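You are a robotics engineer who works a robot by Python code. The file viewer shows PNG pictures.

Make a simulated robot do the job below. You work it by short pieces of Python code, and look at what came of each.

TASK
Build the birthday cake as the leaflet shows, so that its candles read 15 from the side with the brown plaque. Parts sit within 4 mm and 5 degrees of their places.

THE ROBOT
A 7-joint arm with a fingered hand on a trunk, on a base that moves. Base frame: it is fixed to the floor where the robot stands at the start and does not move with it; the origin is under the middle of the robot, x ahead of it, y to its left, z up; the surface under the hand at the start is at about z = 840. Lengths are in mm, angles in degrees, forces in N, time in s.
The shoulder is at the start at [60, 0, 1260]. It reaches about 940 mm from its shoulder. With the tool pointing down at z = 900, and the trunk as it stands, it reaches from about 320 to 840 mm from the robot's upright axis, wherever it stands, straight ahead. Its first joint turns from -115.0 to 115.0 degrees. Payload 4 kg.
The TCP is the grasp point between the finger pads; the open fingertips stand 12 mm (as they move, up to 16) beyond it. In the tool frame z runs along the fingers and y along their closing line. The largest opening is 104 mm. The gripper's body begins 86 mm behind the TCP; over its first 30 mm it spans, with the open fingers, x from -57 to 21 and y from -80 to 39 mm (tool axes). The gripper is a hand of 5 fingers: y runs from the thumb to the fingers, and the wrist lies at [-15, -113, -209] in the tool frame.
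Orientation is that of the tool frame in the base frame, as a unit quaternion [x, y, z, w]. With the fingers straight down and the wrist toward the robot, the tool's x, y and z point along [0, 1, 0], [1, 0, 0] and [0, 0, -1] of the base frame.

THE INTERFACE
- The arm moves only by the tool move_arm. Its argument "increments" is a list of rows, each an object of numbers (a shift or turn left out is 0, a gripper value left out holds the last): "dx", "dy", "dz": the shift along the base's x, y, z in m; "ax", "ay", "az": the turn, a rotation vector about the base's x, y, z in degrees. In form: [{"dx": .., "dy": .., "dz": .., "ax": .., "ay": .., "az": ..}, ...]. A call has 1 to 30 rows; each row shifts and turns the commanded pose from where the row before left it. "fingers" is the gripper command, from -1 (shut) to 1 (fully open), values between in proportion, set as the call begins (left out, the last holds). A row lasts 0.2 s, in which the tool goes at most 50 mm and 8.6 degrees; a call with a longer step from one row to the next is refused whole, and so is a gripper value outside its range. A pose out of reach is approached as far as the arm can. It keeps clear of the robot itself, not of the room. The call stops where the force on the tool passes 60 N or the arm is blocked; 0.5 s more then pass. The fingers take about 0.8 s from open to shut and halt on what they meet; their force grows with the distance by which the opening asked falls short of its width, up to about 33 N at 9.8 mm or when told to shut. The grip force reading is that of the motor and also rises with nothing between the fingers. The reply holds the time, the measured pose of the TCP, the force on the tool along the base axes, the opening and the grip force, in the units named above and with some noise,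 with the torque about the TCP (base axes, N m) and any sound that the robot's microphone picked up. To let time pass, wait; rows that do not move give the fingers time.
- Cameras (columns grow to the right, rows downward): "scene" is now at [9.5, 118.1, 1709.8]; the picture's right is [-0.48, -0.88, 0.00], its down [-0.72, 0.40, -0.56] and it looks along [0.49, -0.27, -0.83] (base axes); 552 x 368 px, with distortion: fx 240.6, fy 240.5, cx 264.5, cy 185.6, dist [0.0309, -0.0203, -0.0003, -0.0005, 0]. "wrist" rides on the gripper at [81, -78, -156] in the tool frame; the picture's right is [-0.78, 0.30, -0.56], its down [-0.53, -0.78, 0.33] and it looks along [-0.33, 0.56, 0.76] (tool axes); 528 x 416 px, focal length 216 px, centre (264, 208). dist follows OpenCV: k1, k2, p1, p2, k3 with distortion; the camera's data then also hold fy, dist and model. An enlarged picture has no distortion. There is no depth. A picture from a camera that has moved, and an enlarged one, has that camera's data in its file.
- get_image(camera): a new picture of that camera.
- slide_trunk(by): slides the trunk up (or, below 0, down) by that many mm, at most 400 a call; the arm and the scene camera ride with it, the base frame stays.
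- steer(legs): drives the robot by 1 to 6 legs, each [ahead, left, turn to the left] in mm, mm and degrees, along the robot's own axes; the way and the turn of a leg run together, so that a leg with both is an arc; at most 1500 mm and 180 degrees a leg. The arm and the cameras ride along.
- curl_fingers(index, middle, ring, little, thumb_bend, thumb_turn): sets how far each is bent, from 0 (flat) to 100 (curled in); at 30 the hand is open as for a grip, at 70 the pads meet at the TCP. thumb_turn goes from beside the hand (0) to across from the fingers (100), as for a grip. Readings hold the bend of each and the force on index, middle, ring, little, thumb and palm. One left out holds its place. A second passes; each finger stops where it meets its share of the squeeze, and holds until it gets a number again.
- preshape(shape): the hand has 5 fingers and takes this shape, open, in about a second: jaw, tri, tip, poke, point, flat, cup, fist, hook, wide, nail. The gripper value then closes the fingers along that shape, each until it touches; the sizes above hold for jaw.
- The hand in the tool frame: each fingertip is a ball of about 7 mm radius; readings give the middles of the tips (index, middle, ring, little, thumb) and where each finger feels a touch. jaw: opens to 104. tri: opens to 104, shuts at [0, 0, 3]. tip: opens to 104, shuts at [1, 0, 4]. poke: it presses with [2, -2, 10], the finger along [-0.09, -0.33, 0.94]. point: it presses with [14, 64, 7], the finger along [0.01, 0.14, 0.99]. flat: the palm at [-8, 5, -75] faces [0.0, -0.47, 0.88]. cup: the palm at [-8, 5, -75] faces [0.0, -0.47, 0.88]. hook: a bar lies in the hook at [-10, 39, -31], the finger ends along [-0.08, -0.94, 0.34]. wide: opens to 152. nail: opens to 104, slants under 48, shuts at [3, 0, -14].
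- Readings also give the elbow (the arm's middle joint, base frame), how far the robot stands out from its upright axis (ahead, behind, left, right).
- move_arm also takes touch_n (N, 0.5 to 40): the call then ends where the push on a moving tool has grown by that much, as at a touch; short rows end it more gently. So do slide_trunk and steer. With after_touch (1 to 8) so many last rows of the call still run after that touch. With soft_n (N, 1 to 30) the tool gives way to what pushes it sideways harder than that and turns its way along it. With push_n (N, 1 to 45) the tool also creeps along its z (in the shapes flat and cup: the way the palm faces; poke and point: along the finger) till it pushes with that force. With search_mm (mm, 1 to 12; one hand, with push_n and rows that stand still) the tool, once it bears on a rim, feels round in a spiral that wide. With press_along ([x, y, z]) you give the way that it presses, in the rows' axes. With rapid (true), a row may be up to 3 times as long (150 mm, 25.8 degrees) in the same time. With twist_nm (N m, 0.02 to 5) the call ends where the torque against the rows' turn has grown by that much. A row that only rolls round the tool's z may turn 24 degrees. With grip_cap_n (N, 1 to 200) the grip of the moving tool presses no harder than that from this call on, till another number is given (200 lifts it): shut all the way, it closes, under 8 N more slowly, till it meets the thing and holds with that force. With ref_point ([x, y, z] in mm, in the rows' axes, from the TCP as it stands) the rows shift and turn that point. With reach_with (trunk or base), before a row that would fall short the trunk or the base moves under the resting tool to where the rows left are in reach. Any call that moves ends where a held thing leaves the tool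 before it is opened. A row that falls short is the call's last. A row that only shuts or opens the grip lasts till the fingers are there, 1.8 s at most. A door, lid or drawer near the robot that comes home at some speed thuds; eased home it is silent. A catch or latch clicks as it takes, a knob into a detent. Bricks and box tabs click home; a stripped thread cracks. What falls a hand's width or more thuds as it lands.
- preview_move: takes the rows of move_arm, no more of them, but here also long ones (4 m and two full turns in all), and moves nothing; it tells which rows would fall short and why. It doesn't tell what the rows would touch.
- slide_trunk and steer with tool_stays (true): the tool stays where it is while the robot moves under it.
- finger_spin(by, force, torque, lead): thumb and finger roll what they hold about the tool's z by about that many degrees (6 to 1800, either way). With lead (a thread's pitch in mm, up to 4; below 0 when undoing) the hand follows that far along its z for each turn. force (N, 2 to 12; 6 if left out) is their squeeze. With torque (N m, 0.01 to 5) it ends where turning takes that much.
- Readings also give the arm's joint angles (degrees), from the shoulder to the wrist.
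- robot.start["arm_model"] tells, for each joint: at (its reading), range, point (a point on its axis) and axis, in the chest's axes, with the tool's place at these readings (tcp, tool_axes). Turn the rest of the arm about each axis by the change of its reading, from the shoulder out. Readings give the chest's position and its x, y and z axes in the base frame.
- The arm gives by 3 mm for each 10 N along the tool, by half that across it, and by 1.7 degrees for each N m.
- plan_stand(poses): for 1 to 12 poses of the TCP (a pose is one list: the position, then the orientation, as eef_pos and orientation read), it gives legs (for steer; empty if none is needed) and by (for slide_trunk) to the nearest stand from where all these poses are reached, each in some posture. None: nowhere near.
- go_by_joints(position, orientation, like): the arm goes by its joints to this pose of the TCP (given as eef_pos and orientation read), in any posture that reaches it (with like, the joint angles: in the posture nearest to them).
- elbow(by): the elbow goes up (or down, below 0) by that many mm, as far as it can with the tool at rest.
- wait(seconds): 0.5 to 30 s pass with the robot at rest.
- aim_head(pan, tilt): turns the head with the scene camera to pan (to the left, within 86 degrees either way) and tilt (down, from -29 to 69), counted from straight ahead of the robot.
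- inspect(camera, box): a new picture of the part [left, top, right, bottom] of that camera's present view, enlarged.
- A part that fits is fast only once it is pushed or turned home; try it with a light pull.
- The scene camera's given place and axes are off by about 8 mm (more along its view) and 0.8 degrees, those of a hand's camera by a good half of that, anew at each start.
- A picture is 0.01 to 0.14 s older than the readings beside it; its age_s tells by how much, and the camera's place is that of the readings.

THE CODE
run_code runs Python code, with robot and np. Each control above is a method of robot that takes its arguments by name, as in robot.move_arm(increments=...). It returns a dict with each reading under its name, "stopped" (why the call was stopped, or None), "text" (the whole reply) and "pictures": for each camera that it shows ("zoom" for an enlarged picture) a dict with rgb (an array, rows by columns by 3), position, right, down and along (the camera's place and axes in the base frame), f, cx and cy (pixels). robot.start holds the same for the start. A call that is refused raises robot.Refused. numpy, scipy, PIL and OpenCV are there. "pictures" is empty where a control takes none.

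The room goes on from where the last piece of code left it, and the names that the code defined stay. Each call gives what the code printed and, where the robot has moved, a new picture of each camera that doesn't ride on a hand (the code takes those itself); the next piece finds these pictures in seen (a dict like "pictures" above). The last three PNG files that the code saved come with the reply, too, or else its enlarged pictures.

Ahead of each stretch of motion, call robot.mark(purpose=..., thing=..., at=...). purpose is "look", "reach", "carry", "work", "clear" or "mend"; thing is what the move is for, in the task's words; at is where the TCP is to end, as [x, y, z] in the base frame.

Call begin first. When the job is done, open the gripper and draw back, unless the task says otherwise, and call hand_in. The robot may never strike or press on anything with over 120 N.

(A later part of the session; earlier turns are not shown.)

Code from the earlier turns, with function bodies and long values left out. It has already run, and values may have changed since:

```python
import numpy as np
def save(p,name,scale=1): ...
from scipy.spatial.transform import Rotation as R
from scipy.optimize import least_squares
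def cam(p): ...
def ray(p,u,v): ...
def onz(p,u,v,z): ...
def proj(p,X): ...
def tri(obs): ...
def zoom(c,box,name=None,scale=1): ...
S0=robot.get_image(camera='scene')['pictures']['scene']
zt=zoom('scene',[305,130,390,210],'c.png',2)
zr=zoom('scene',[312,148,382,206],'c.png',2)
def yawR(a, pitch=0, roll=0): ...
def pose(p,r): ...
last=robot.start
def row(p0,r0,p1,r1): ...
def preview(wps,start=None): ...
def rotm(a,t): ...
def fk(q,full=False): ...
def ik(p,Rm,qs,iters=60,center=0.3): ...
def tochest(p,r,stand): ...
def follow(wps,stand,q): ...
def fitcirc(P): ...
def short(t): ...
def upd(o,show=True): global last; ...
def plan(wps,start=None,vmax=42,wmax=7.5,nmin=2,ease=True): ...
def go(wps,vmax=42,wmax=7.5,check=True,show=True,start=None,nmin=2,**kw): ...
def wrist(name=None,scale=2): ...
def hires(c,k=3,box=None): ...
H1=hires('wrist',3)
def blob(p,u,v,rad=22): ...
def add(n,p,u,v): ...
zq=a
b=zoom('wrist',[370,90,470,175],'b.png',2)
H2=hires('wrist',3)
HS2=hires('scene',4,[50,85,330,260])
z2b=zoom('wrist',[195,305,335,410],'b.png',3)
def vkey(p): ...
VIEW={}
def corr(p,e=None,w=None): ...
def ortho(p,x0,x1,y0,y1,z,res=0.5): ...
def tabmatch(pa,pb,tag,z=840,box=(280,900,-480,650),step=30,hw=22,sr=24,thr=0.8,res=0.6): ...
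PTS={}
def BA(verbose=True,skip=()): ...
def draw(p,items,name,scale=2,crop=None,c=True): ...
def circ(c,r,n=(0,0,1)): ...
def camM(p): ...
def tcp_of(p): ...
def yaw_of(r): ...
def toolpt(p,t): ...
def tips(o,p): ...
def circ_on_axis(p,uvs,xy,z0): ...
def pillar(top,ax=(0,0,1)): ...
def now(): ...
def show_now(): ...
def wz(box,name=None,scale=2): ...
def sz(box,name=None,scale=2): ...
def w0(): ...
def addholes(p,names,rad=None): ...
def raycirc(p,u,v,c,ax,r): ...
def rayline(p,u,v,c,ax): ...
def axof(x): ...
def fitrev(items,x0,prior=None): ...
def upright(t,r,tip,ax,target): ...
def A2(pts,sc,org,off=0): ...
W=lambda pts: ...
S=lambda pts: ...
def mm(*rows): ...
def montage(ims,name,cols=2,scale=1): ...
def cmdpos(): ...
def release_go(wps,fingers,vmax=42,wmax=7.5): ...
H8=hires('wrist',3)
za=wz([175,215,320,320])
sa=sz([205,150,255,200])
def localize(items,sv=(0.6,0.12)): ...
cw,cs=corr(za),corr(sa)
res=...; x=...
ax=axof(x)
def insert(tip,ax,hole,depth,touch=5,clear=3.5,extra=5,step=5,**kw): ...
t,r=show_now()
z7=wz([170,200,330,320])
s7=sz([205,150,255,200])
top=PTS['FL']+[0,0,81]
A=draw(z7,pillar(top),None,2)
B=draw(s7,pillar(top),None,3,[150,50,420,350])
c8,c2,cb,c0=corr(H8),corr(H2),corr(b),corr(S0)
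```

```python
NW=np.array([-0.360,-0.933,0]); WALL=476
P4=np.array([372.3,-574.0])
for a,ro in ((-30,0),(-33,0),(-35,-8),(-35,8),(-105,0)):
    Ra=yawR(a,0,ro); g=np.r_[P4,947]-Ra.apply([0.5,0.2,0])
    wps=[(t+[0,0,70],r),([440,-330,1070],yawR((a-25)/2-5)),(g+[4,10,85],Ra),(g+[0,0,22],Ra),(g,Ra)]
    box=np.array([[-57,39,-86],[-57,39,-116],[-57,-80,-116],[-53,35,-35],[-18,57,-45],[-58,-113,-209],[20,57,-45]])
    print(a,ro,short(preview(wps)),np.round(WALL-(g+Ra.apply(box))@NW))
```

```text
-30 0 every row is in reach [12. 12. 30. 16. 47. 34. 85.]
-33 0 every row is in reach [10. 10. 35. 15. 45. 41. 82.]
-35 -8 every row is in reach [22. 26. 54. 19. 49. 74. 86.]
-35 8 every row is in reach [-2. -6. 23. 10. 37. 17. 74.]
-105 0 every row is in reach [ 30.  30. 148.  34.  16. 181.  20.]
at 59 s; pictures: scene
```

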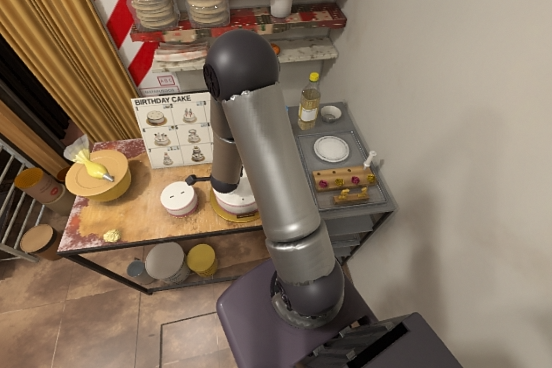

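```python
Ra=yawR(-30,0,-4); g=np.r_[P4,947]-Ra.apply([0.5,0.2,0])
wps=[(t+[0,0,70],r),([450,-300,1070],yawR(-32)),(g+[4,12,85],Ra),(g+[0.5,1,24],Ra)]
robot.mark(purpose='clear',thing='pillar',at=[float(x) for x in t+[0,0,70]])
upd(robot.move_arm(increments=[dict()],fingers=0.0))
robot.mark(purpose='reach',thing='pillar',at=[float(x) for x in g])
go(wps); t,r=show_now(); print('cmd',cmdpos(),'aim',g, last['elbow'])
z8=wz([170,190,340,320]); s8=sz([205,140,275,200])
A=draw(z8,pillar(np.r_[P4,977.8])+tips(last,z8),'a.png',2.5);B=draw(s8,pillar(top),'b.png',2)
```

```text
t 60.5 stop None pos [505.8, -2.1, 980.5] yaw -25.1 z-axis [ 0.04 -0.01 -1.  ] F [0.1, -0.3, 0.7] T [0.01, -0.03, -0.03] w 51.9 gf 0.2 ff [0.1, 0.0, 0.0, 0.0, 0.0, 0.0] q [  1.  42.   8. 122.  49. -30. -24.]
t 65.6 stop None pos [370.4, -574.1, 969.6] yaw -30.0 z-axis [-0.03 -0.06 -1.  ] F [0.3, 0.7, -0.2] T [0.01, -0.03, -0.04] w 51.9 gf 0.3 ff [0.0, 0.0, 0.0, 0.1, 0.0, 0.0] q [ 82.  64.  24.  73.   8.  16. -56.]
now [ 369.97 -573.12  970.02] yaw -30.12 tilt [-1.79 -3.27]
cmd [ 370.72 -572.98  969.65] aim [ 371.88 -574.33  947.03] [104.2, -313.6, 1411.7]
at 66 s; pictures: scene, a.png, b.png
```

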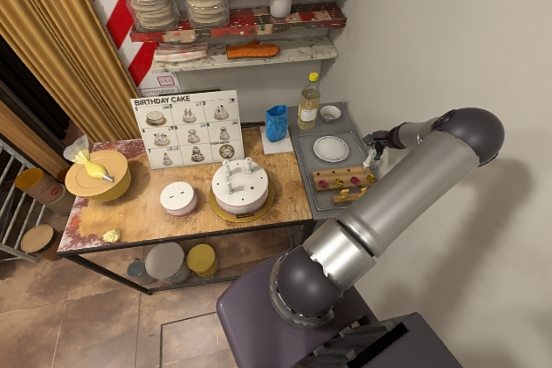

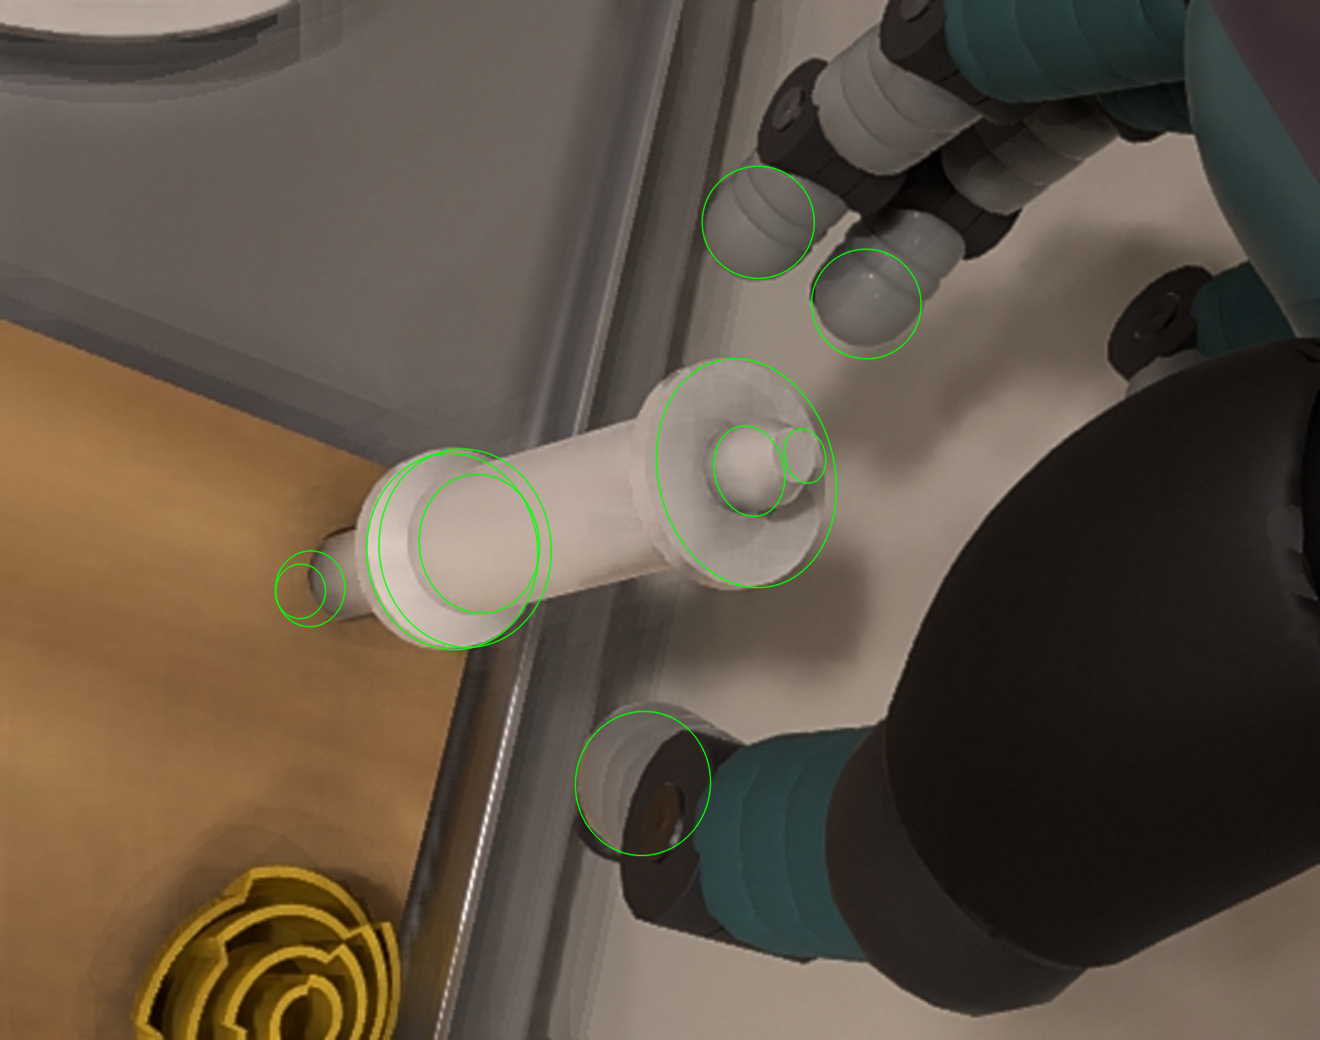

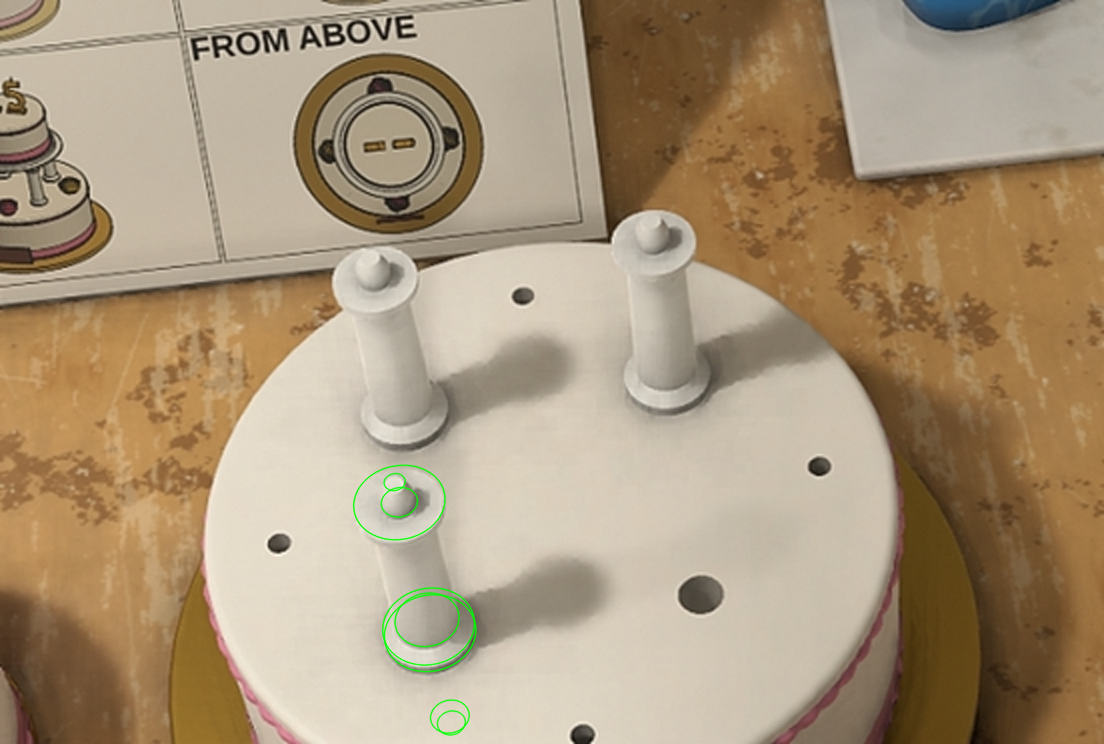

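```python
H9=hires('wrist',3)
P4=np.array([372.4,-573.2]); g=np.r_[P4,947]-Ra.apply([0.5,0.3,0])
go([(g,Ra)],vmax=14); show_now()
upd(robot.move_arm(increments=[dict()],fingers=-0.84)); t,r=show_now(); print(last['fingertips'],last['bend'])
assert min(last['finger forces'][0],last['finger forces'][1],last['finger forces'][4])>3
HELD=(r.inv().apply(np.r_[P4,977.8]-t)+[0,1,0],r.inv().apply([0,0,1])+[0,0.025,0])
Rb=yawR(-25,0,-4); h=PTS['FR']+[0,0,10]-Rb.apply(HELD[0]-134*HELD[1])
robot.mark(purpose='carry',thing='pillar',at=[float(h[0]),float(h[1]),982.])
go([(t+[0,0,58],r),([400,-480,1075],Ra),(h+[-5,-22,28],Rb),(h,Rb)])
t,r=show_now(); print('cmd',cmdpos(),h,last['fingertips'])
top=t+r.apply(HELD[0]);ax=r.apply(HELD[1])
za=wz([175,215,320,320]); sa=sz([220,155,270,205])
A=draw(za,pillar(top,ax)+[(circ(PTS['FR'],6.9),(255,0,0))],'a.png',3);B=draw(sa,pillar(top,ax),'b.png',2)
```

```text
t 67.0 stop None pos [372.2, -572.1, 945.6] yaw -29.9 z-axis [-0.04 -0.06 -1.  ] F [0.2, 0.1, 0.6] T [0.02, 0.01, -0.01] w 51.9 gf 0.0 ff [0.0, 0.0, 0.0, 0.1, 0.1, 0.1] q [ 82.  67.  24.  72.   8.  14. -56.]
now [ 372.38 -573.2   947.56] yaw -30.11 tilt [-2.18 -3.61]
t 68.7 stop None pos [373.1, -572.8, 947.4] yaw -29.9 z-axis [-0.04 -0.06 -1.  ] F [0.4, -0.6, 0.3] T [0.03, -0.04, -0.02] w 10.2 gf 9.1 ff [6.9, 4.5, 0.0, 0.0, 10.7, 0.0] q [ 82.  67.  24.  72.   8.  14. -56.]
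    touch [[6.9, 7.6, 4.4], [-4.9, 7.1, 3.3], None, None, [-0.2, -9.2, 2.9]]
now [ 373.5  -572.12  948.25] yaw -30.04 tilt [-2.03 -3.63]
[[10.1, 11.0, 3.7], [-9.5, 10.2, 3.1], [-25.0, -6.4, -61.0], [-35.4, -8.1, -64.9], [0.3, -14.0, 2.9]] [66.0, 69.0, 99.0, 100.0, 64.0, 100.0]
t 72.7 stop None pos [481.1, -81.6, 1047.0] yaw -25.0 z-axis [-0.03 -0.06 -1.  ] F [0.3, -1.1, -0.8] T [0.0, -0.02, -0.01] w 8.9 gf 1.7 ff [3.6, 1.5, 0.0, 0.0, 3.8, 0.1] q [ -9.  29. -18. 126.  46. -10. -28.]
    touch [[7.4, 6.7, 4.6], [-4.6, 6.8, 4.4], None, None, [-0.5, -9.8, 3.1]]
now [ 482.35  -81.94 1047.76] yaw -24.86 tilt [-1.99 -3.39]
cmd [ 481.95  -83.5  1047.05] [ 482.82  -82.12 1048.56] [[8.9, 10.5, 3.9], [-9.7, 9.8, 3.7], [-24.2, -5.6, -64.6], [-36.9, -6.0, -69.0], [-0.9, -16.1, 3.3]]
at 73 s; pictures: scene, a.png, b.png
```

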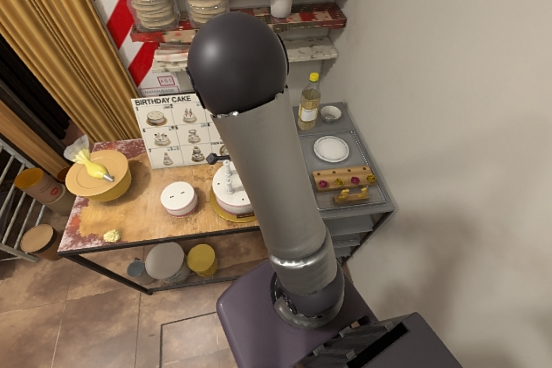

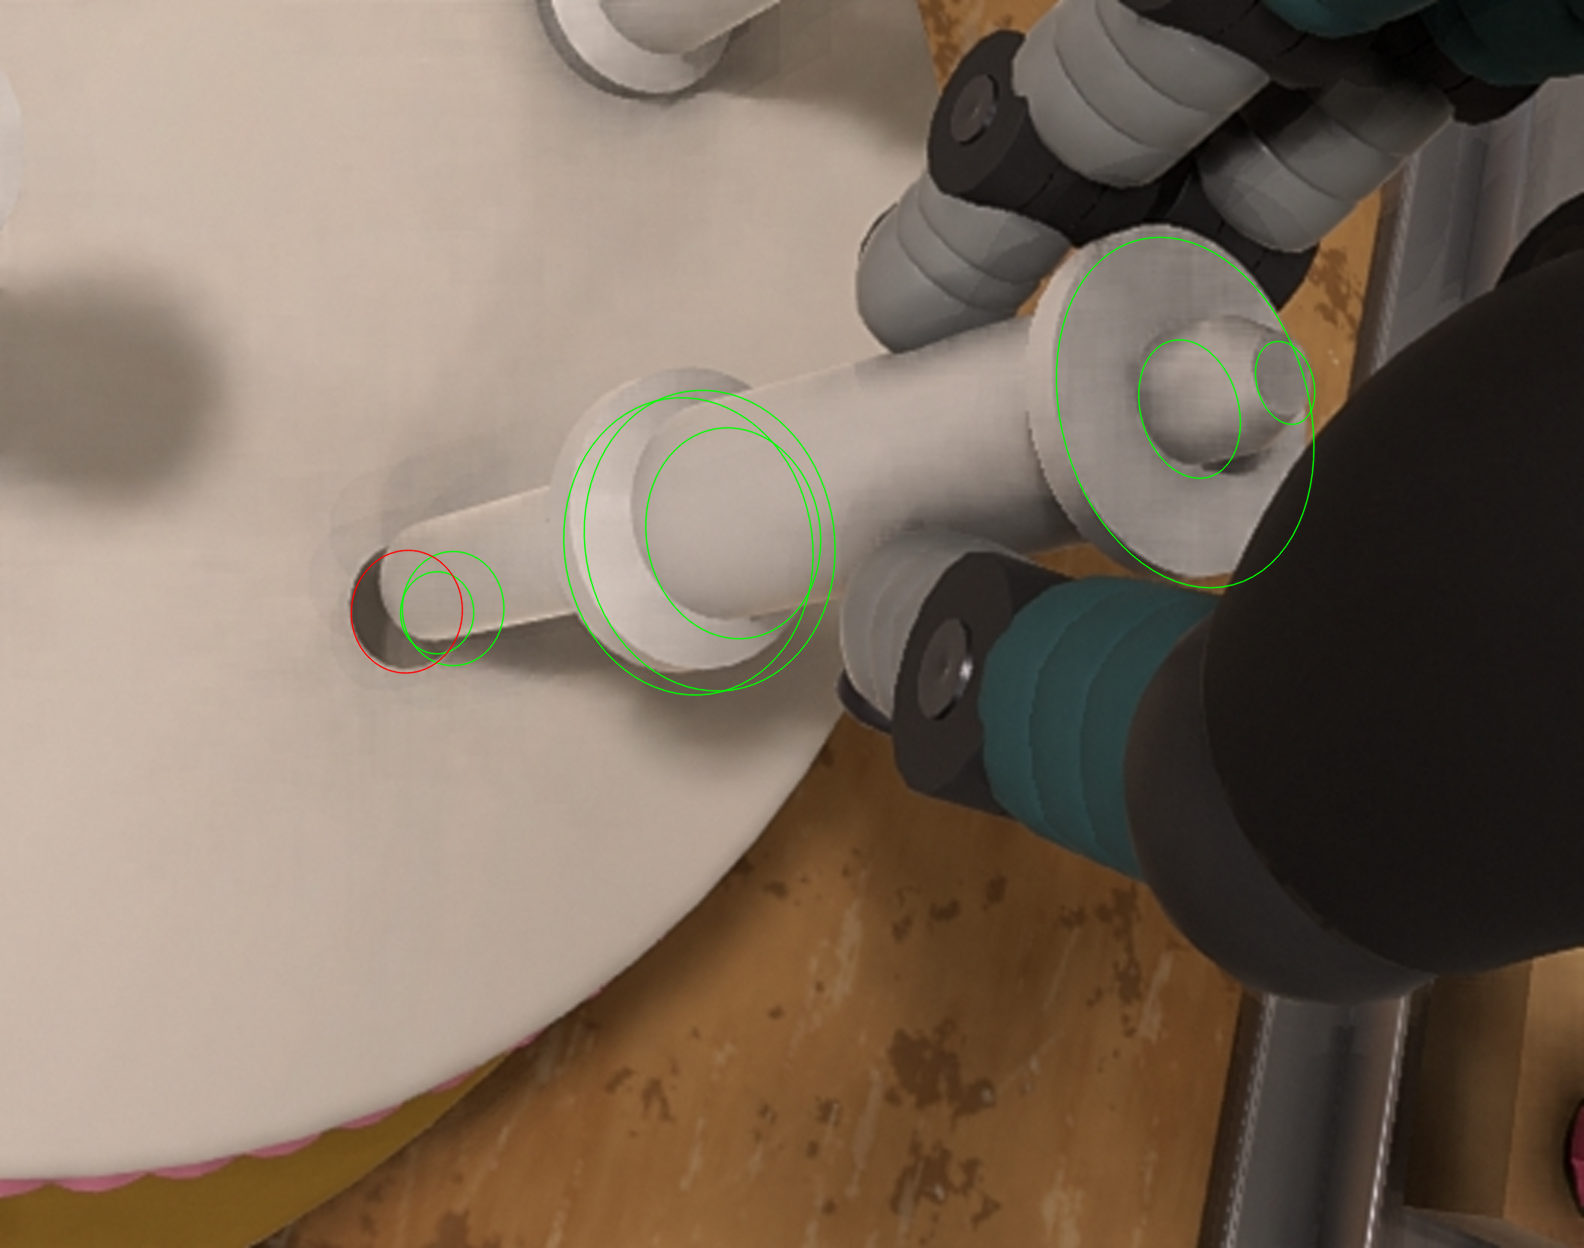

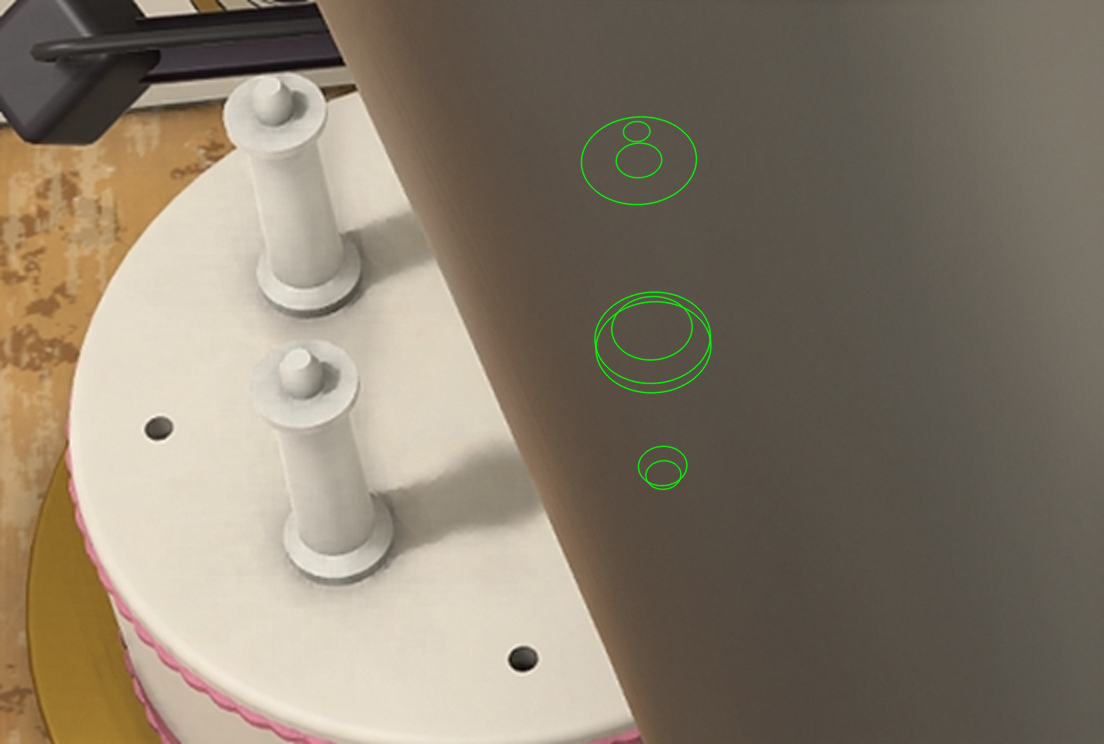

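```python
zl=wz([60,170,240,320]); localize([(zl,'rF'),(zl,'rL')])
cw=corr(za); tc,rc=now()
dcam=corr(za)['position']-corr(za,w=np.zeros(6))['position']
def prior(x):
    ax=axof(x); gp=rc.inv().apply(x[:3]-34*ax-(tc+dcam)); return [(x[2]-top[2]-0.5)*0.25,(gp[0]-0.0)*0.15,(gp[1]+0.5)*0.15]
x,res=fitrev([('p',cw,3,0,0,[(1282,377)]),('c',cw,3,10,13.15,[(1155,226),(1052,370),(1205,576),(1280,305)]),
 ('c',cw,3,72.5,9.76,[(631,505),(735,618)]),('c',cw,3,76.2,14.06,[(568,515),(695,670),(690,367)]),('l',cw,3,0,6.4,[(430,520),(545,487),(440,640),(570,613)]),('c',cw,3,131,6.2,[(381,582)])],np.r_[top,0,0],prior)
ax=axof(x);print(x,np.degrees(x[3:]),res,'tip',x[:3]-134*ax-PTS['FR'],'grip',x[:3]-34*ax-PTS['FR'],top)
A=draw(za,pillar(x[:3],ax)+[(circ(PTS['FR'],6.9),(255,0,0))],'a.png',2.5,[100,50,450,280])
```

```text
view [-0.14  0.38  0.28 -0.07  0.01 -0.03] before [0.58 0.8 ] after [0.03 0.04]
[ 482.21  -82.32 1078.37    0.01   -0.03] [ 0.5 -1.6] [ 0.14  0.15 -0.12 -0.14  0.01 -0.23  0.37  0.09  0.06  0.16  0.02 -0.01  0.05  0.1   0.09  0.02 -0.1   0.14  0.11  0.01] tip [ 1.34  3.41 10.32] grip [  2.2    0.62 110.28] [ 482.42  -83.75 1077.3 ]
at 73 s; pictures: a.png
```

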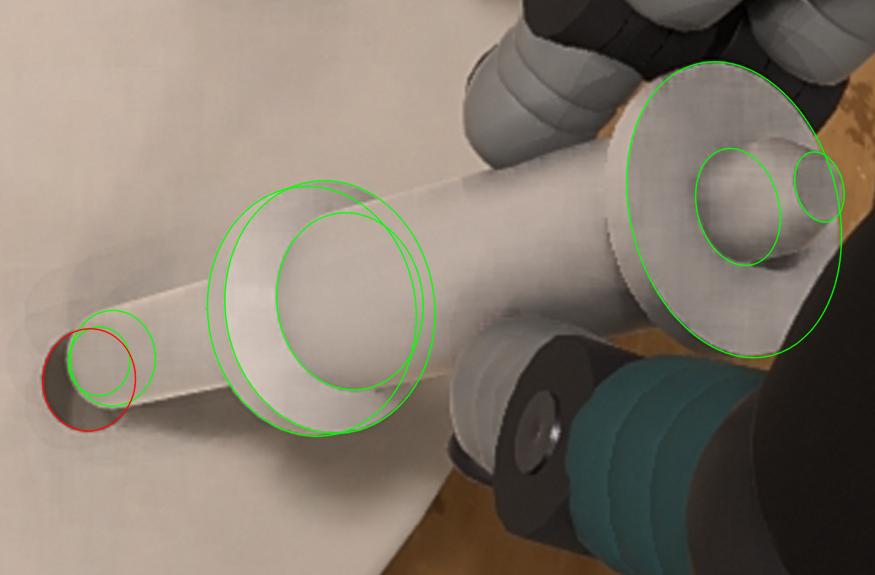

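```python
robot.mark(purpose='carry',thing='pillar',at=[480,-82,984.])
insert(x[:3]-134*ax,ax,PTS['FR'],53,touch=4)
t,r=show_now()
z7=wz([170,200,330,320]); s7=sz([220,155,270,205])
top=PTS['FR']+[0,0,81]
A=draw(z7,pillar(top),None,2);B=draw(s7,pillar(top),None,3,[150,50,420,350]);montage([A,B],'a.png')
```

```text
expected end z 984.5010863435984
t 77.2 stop stopped in row 19: the force on the tool changed by as much as was asked; the commanded pose now lies on the row's line, as far along as the tool got pos [480.1, -82.6, 982.5] yaw -25.0 z-axis [-0.03 -0.09 -1.  ] F [0.3, -0.8, -0.4] T [0.02, -0.02, 0.01] w 9.9 gf 3.8 ff [3.8, 1.3, 0.0, 0.0, 4.2, 0.0] q [  0.  40.  -6. 125.  35. -23. -18.]
    touch [[6.7, 6.3, 4.4], [-4.5, 6.3, 4.5], None, None, [0.3, -9.9, 3.5]]
now [479.89 -82.76 981.99] yaw -24.86 tilt [-1.39 -5.06]
at 77 s; pictures: scene, a.png
```

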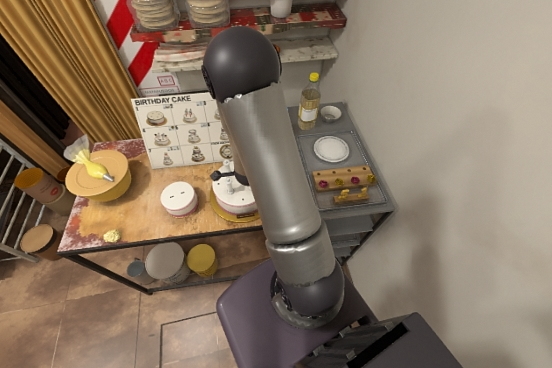

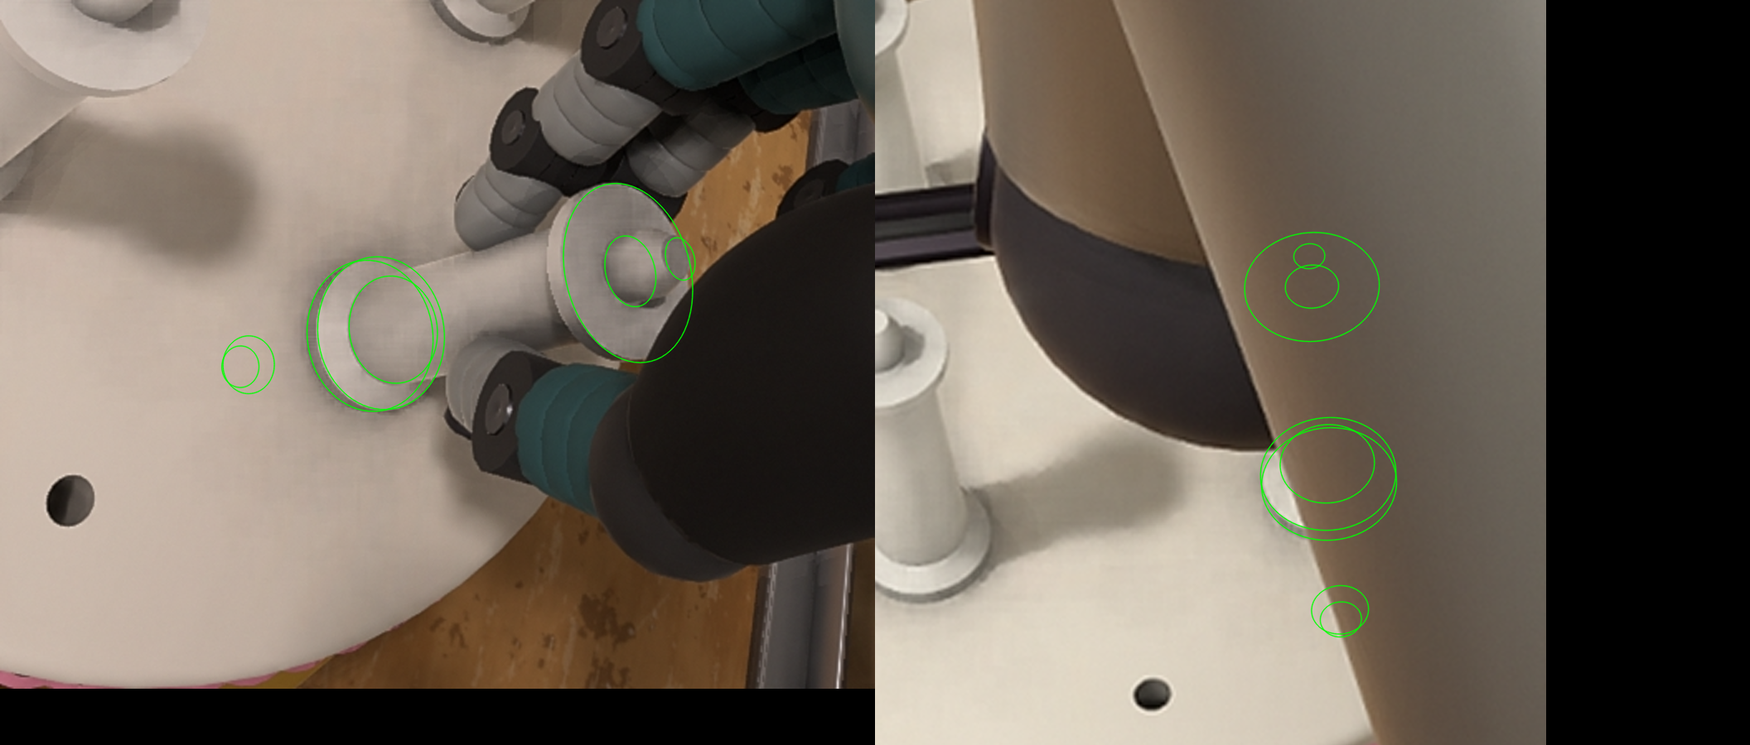

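```python
def rose(top,ax=(0,0,1)):
    ax=np.array(ax,float);ax/=np.linalg.norm(ax);top=np.array(top,float)
    return [(circ(top-ax*d,r,ax),) for d,r in RM]
RM=[(0,4.5),(10,19),(18,18),(26,8)]
A=draw(zq,rose(PTS['ro1'])+rose(PTS['ro2']),None,5,[140,100,310,240])
B=draw(zr,rose(PTS['ro1'])+rose(PTS['ro2']),None,5,[90,170,270,270])
C=draw(H8,rose(PTS['ro1'])+rose(PTS['ro2']),None,1.7,[30,900,560,1180])
D=draw(H9,rose(PTS['ro3'])+rose(PTS['ro4']),None,1.7,[200,800,730,1180])
montage([A,B,C,D],'a.png'); save(H9,'b.png')
zi=sz([203,99,215,110],'c.png',1.5)
```

```text
at 77 s; pictures: a.png, b.png, c.png
```

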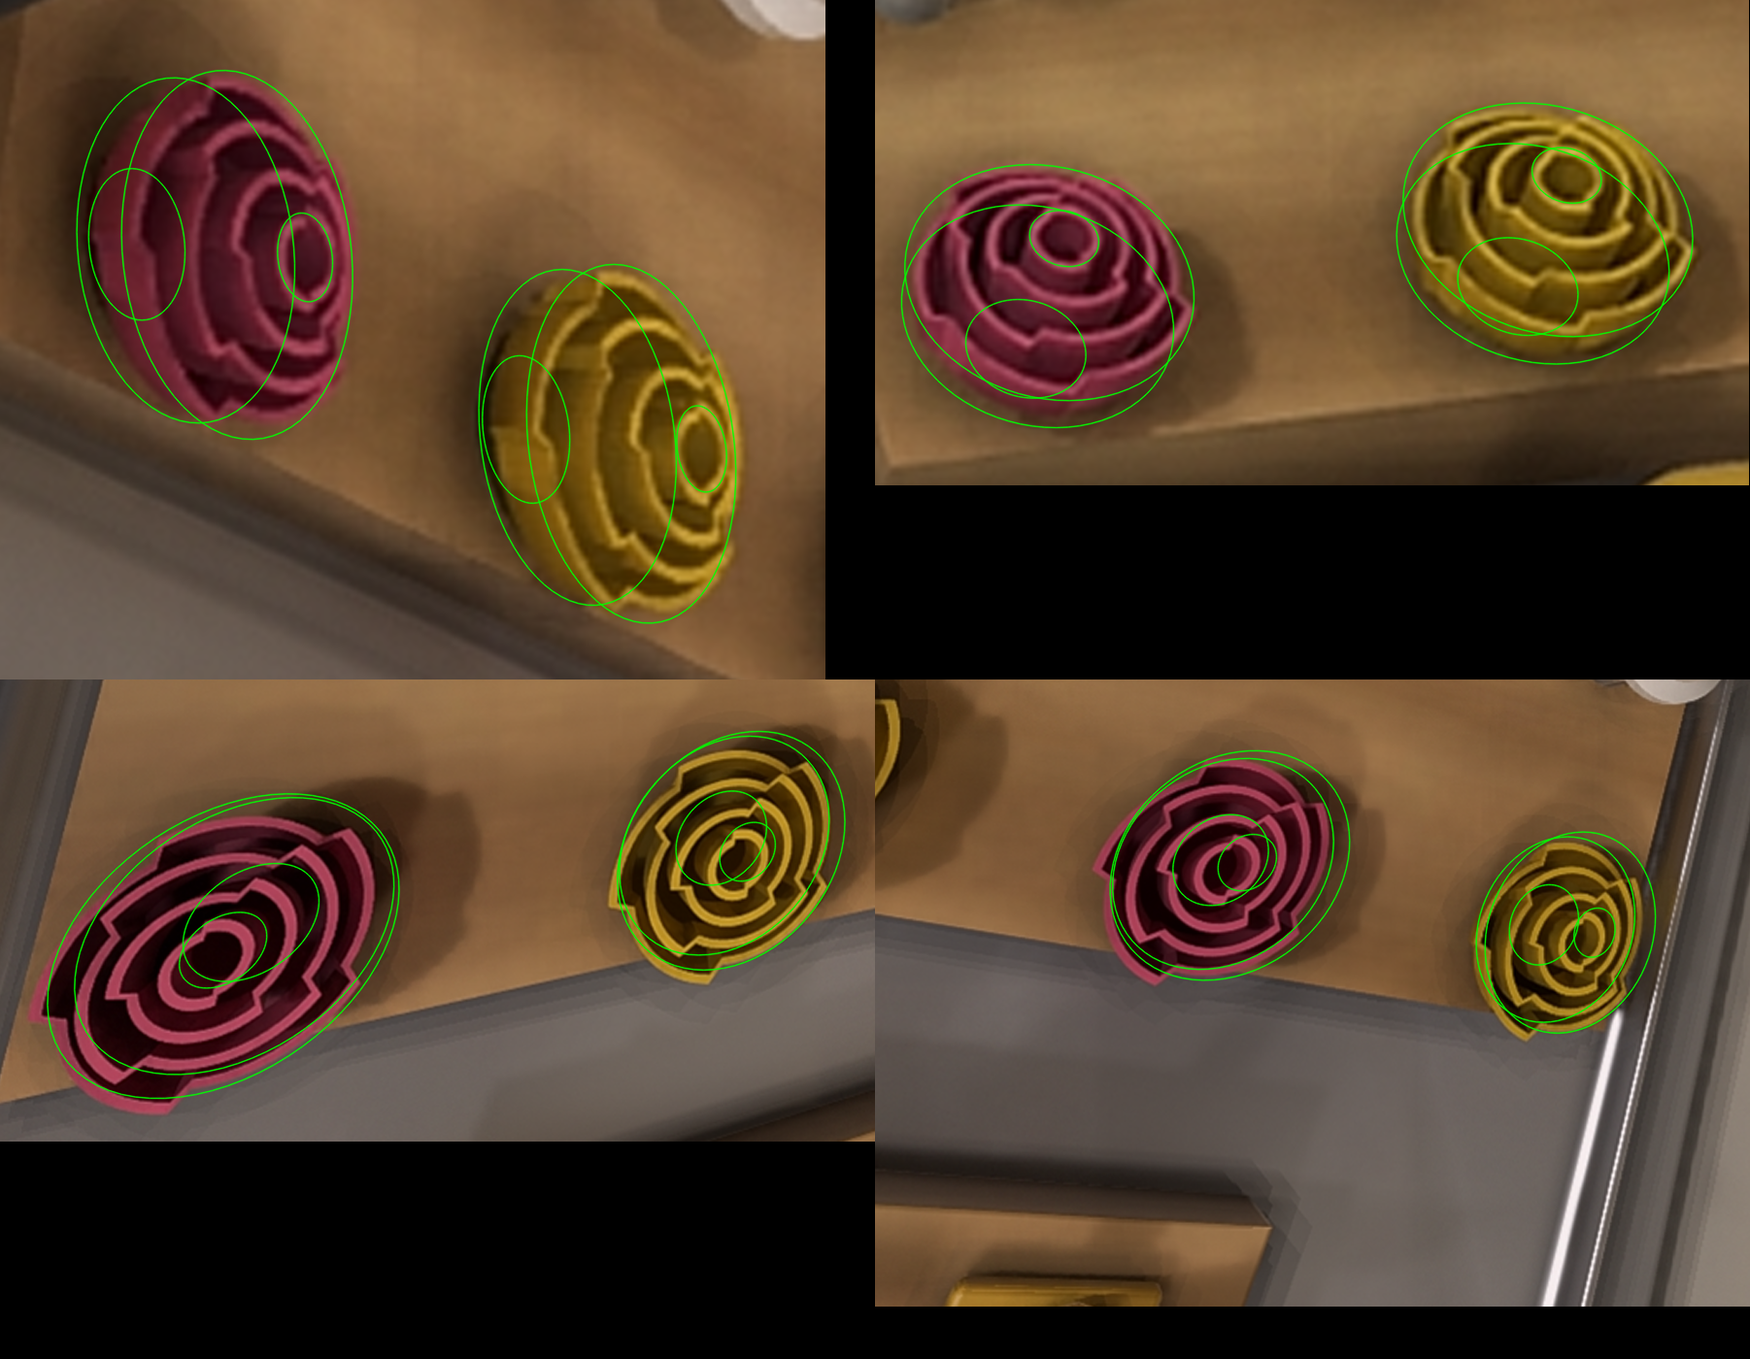

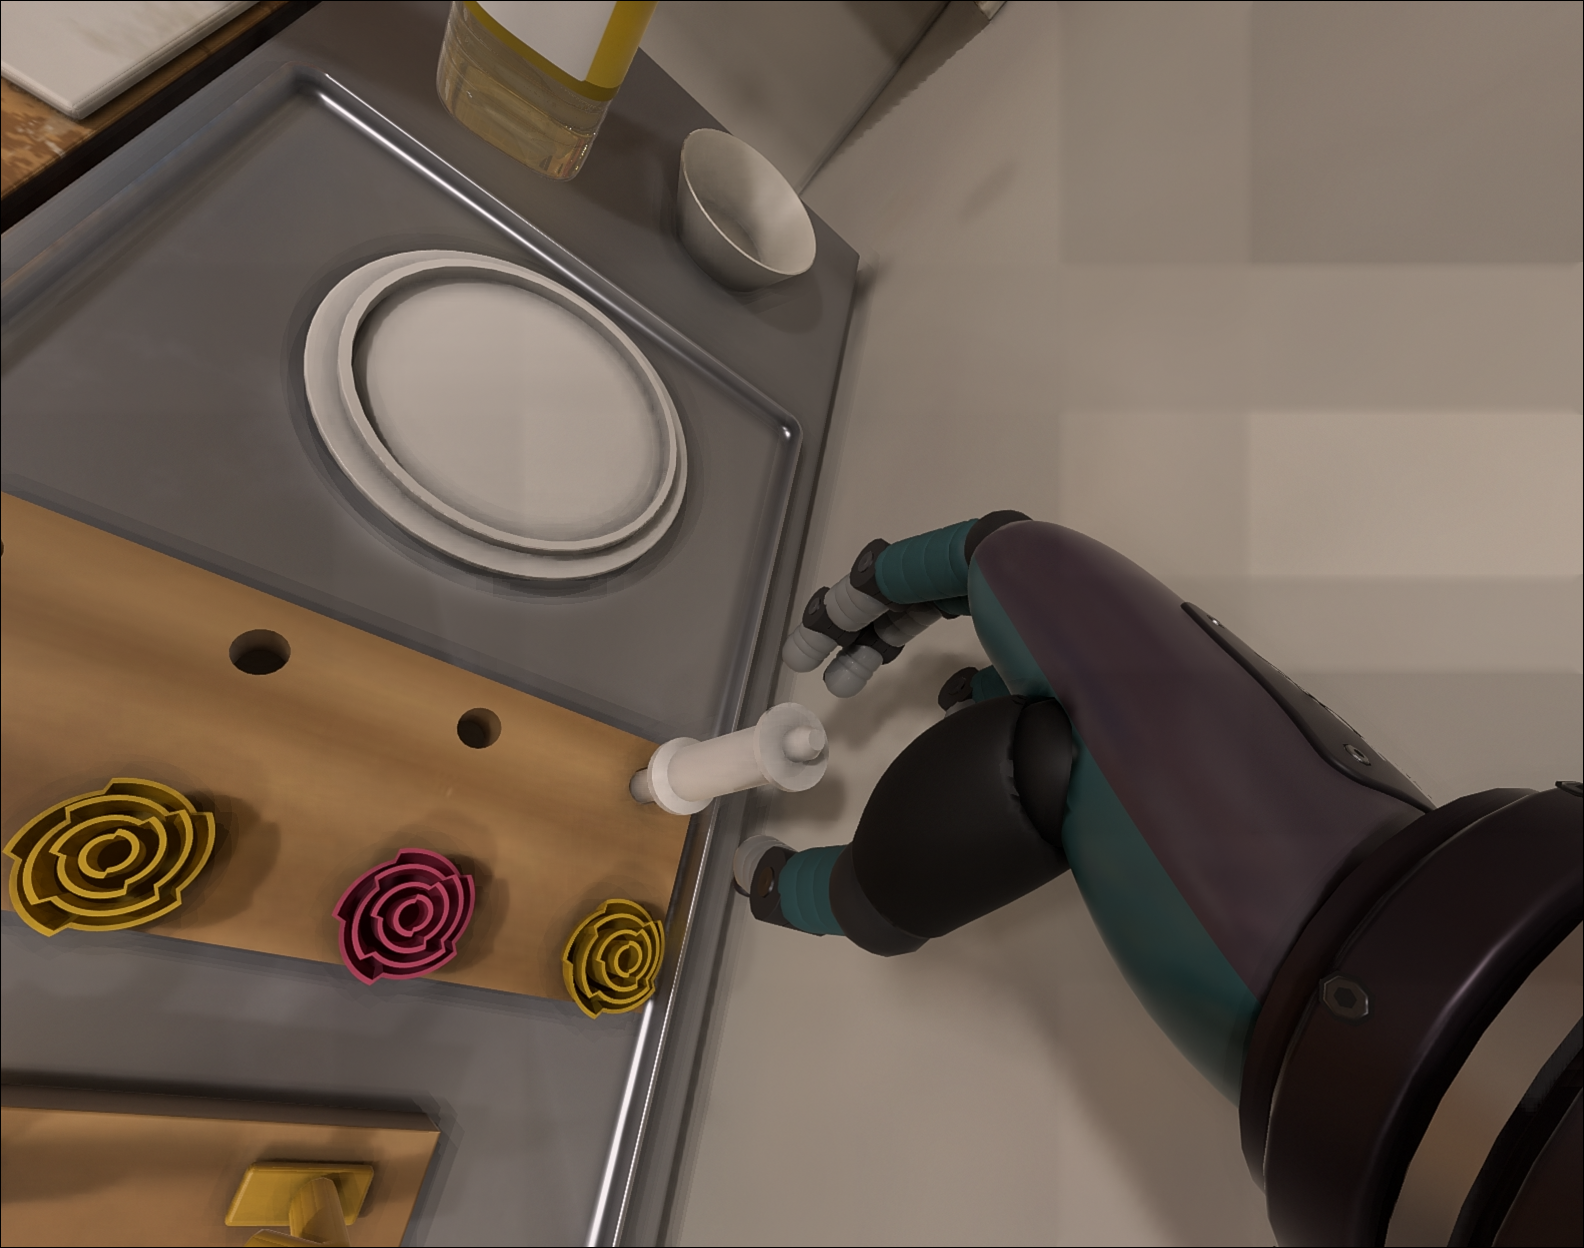

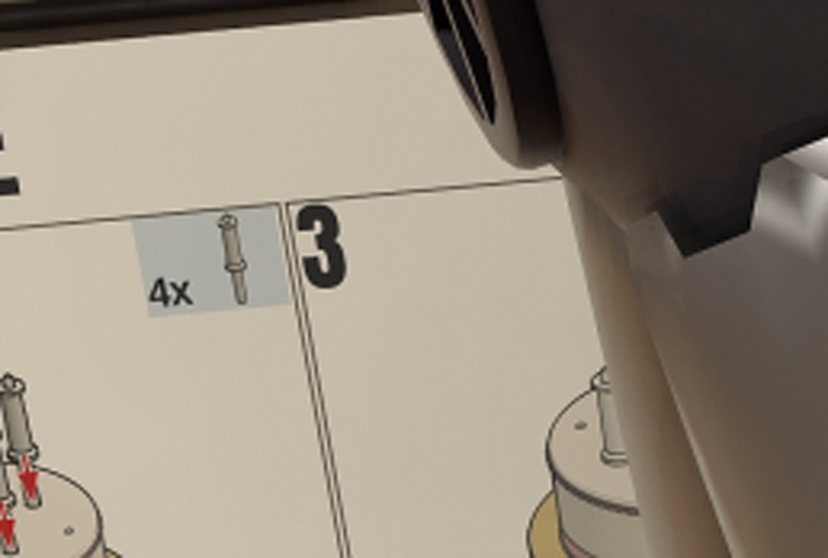

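```python
print('leaflet',[tri([(corr(H1),*a_),(corr(HS2),*b_)]) for a_,b_ in [((710,568),(779,297)),((965,245),(747,21)),((157,203),(413,336))]])
Ra=yawR(-55); g=np.r_[PTS['ro1'][:2],882.5]-Ra.apply([0.2,0.5,0])
wps=[(t+[0,0,68],r),([430,-230,1050],yawR(-40)),(g+[0,3,85],Ra),(g+[0,0,28],Ra)]
robot.mark(purpose='clear',thing='pillar',at=[float(x) for x in t+[0,0,68]])
upd(robot.move_arm(increments=[dict()],fingers=0.08))
robot.mark(purpose='reach',thing='pink rose',at=[float(x) for x in g])
go(wps); t,r=show_now(); print('cmd',cmdpos(),'aim',g, last['elbow'])
RM=[(0,4.5),(11.5,17.5)]
z8=wz([170,190,340,320]); s8=sz([205,140,275,200])
A=draw(z8,rose(PTS['ro1'])+tips(last,z8),'a.png',2.5);B=draw(s8,pillar(top),'b.png',2)
```

```text
leaflet [(array([ 698.19, -148.23,  840.74]), [0.59, 0.59]), (array([ 839.57, -202.03, 1102.97]), [0.49, 0.49]), (array([840.73, 242.94, 849.03]), [0.05, 0.05])]
t 79.6 stop None pos [479.1, -84.0, 982.2] yaw -24.9 z-axis [-0.03 -0.09 -1.  ] F [0.0, 0.7, -0.5] T [-0.01, 0.01, -0.02] w 56.4 gf 0.0 ff [0.1, 0.1, 0.1, 0.0, 0.0, 0.1] q [  1.  40.  -6. 125.  35. -24. -17.]
t 83.4 stop None pos [387.6, -361.1, 911.4] yaw -54.9 z-axis [ 0.  0. -1.] F [-1.1, 0.4, 0.6] T [0.01, 0.0, -0.02] w 56.6 gf 0.1 ff [0.1, 0.1, 0.1, 0.0, 0.1, 0.0] q [ 50.  55.   3. 111.  13. -24.  -8.]
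now [ 389.34 -362.41  910.76] yaw -54.99 tilt [0.33 0.01]
cmd [ 389.49 -360.9   912.21] aim [ 387.54 -360.66  882.5 ] [240.9, -224.3, 1459.9]
at 83 s; pictures: scene, a.png, b.png
```

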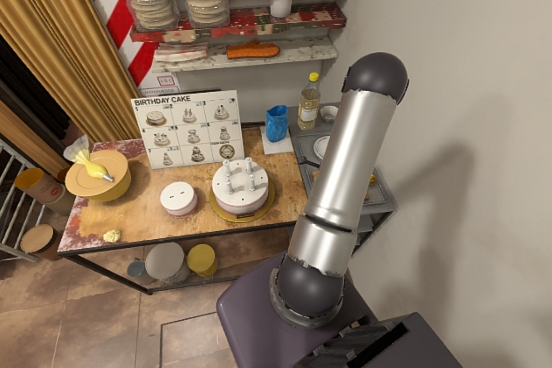

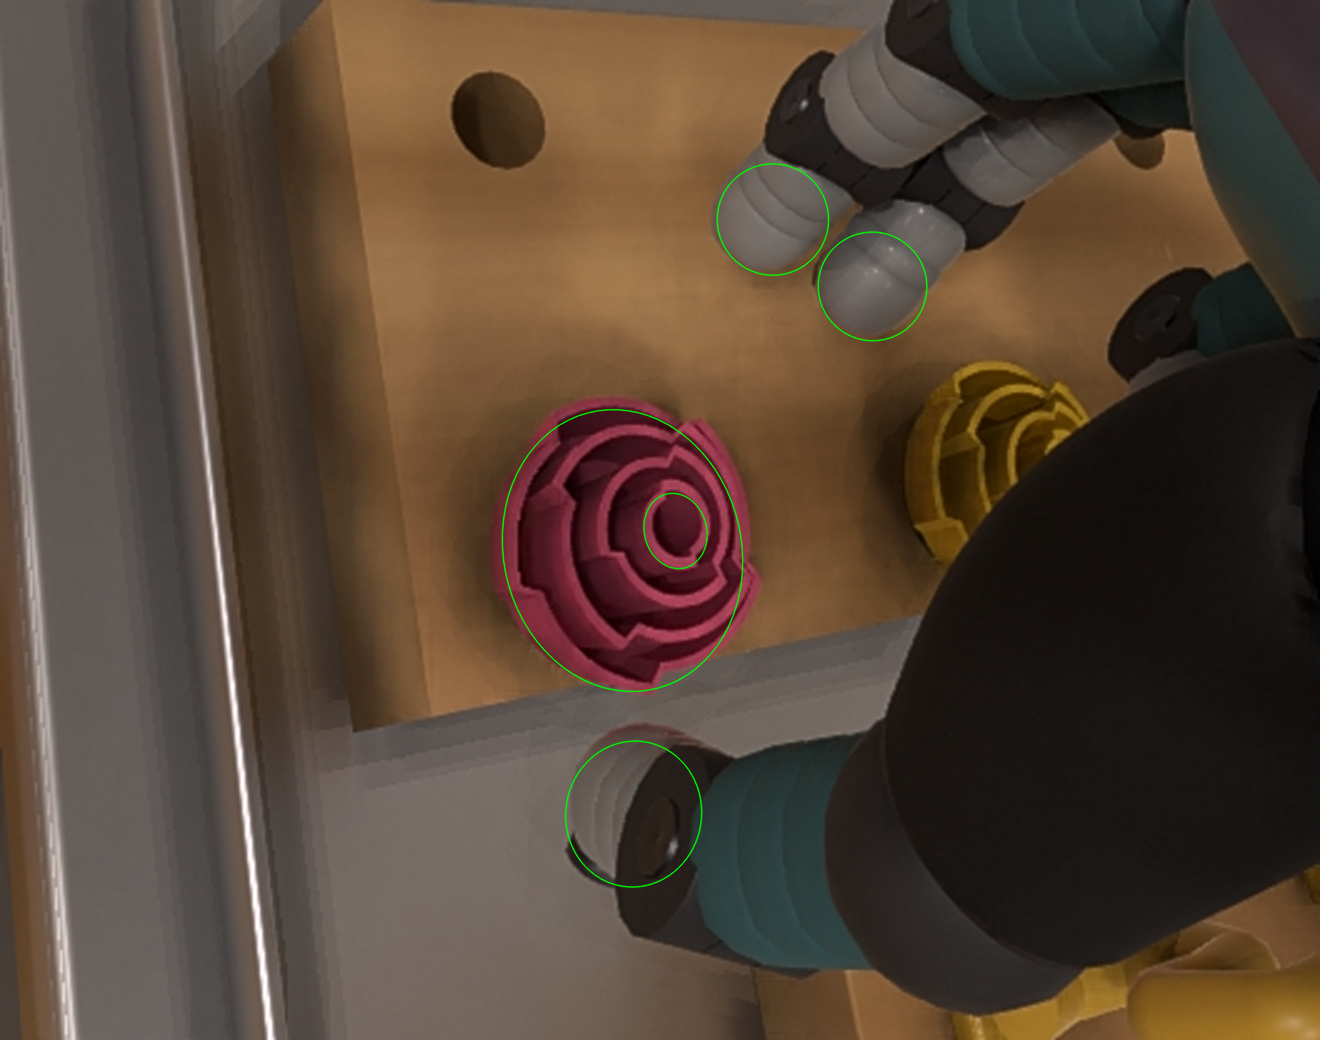

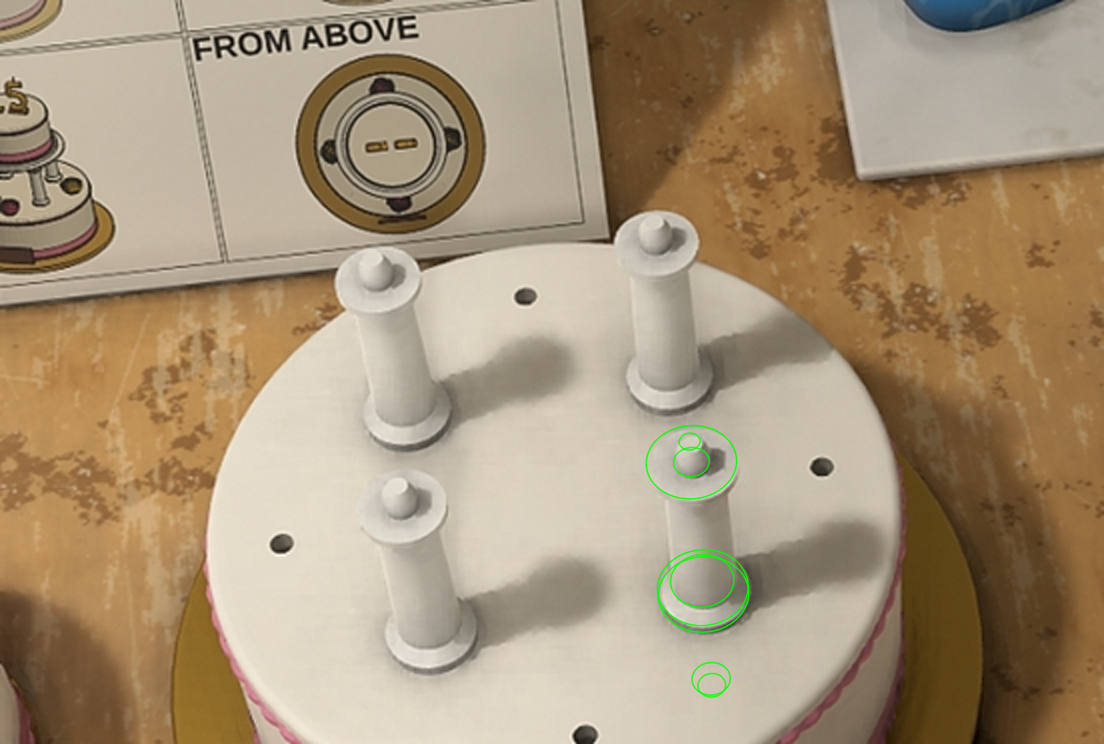

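```python
HR1=hires('wrist',3); zr1=wz([205,220,293,290])
c=onz(corr(z8),678/2.5,524/2.5,893.7); print(c)
g=np.r_[c[:2],882.5]-Ra.apply([0.2,0.5,0])
go([(g,Ra)],vmax=14); show_now()
zr1b=wz([225,205,313,275])
upd(robot.move_arm(increments=[dict()],fingers=-0.6,grip_cap_n=9)); t,r=show_now(); print(last['fingertips'],last['bend'])
zr1c=wz([225,205,313,275]); A=draw(zr1b,rose(c),None,1.6);B=draw(zr1c,rose(c)+tips(last,zr1c),None,1.6); montage([A,B],'a.png')
```

```text
[ 388.51 -361.71  893.7 ]
t 84.9 stop None pos [387.6, -359.4, 885.0] yaw -54.9 z-axis [ 0.  0. -1.] F [0.5, 0.6, 0.3] T [0.01, 0.0, -0.01] w 56.6 gf 0.0 ff [0.0, 0.1, 0.0, 0.0, 0.1, 0.1] q [ 51.  60.   3. 109.  12. -26.  -8.]
now [ 390.15 -360.69  885.64] yaw -55.05 tilt [ 0.3  -0.02]
t 86.5 stop None pos [387.7, -359.5, 884.8] yaw -54.9 z-axis [ 0.  0. -1.] F [-0.8, 0.4, -0.1] T [-0.02, -0.01, 0.05] w 28.6 gf 9.1 ff [3.3, 4.5, 0.0, 0.1, 7.4, 0.0] q [ 50.  60.   3. 109.  12. -26.  -8.]
    touch [[7.0, 14.8, 3.3], [-9.3, 14.5, 2.9], None, None, [-1.5, -16.8, 2.1]]
now [ 390.23 -360.8   885.45] yaw -55.04 tilt [ 0.29 -0.03]
[[9.8, 19.5, 4.0], [-8.5, 20.3, 2.6], [-25.4, -6.9, -63.0], [-35.1, -8.3, -67.6], [-0.4, -21.5, 2.1]] [61.0, 60.0, 100.0, 100.0, 58.0, 100.0]
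at 87 s; pictures: scene, a.png
```

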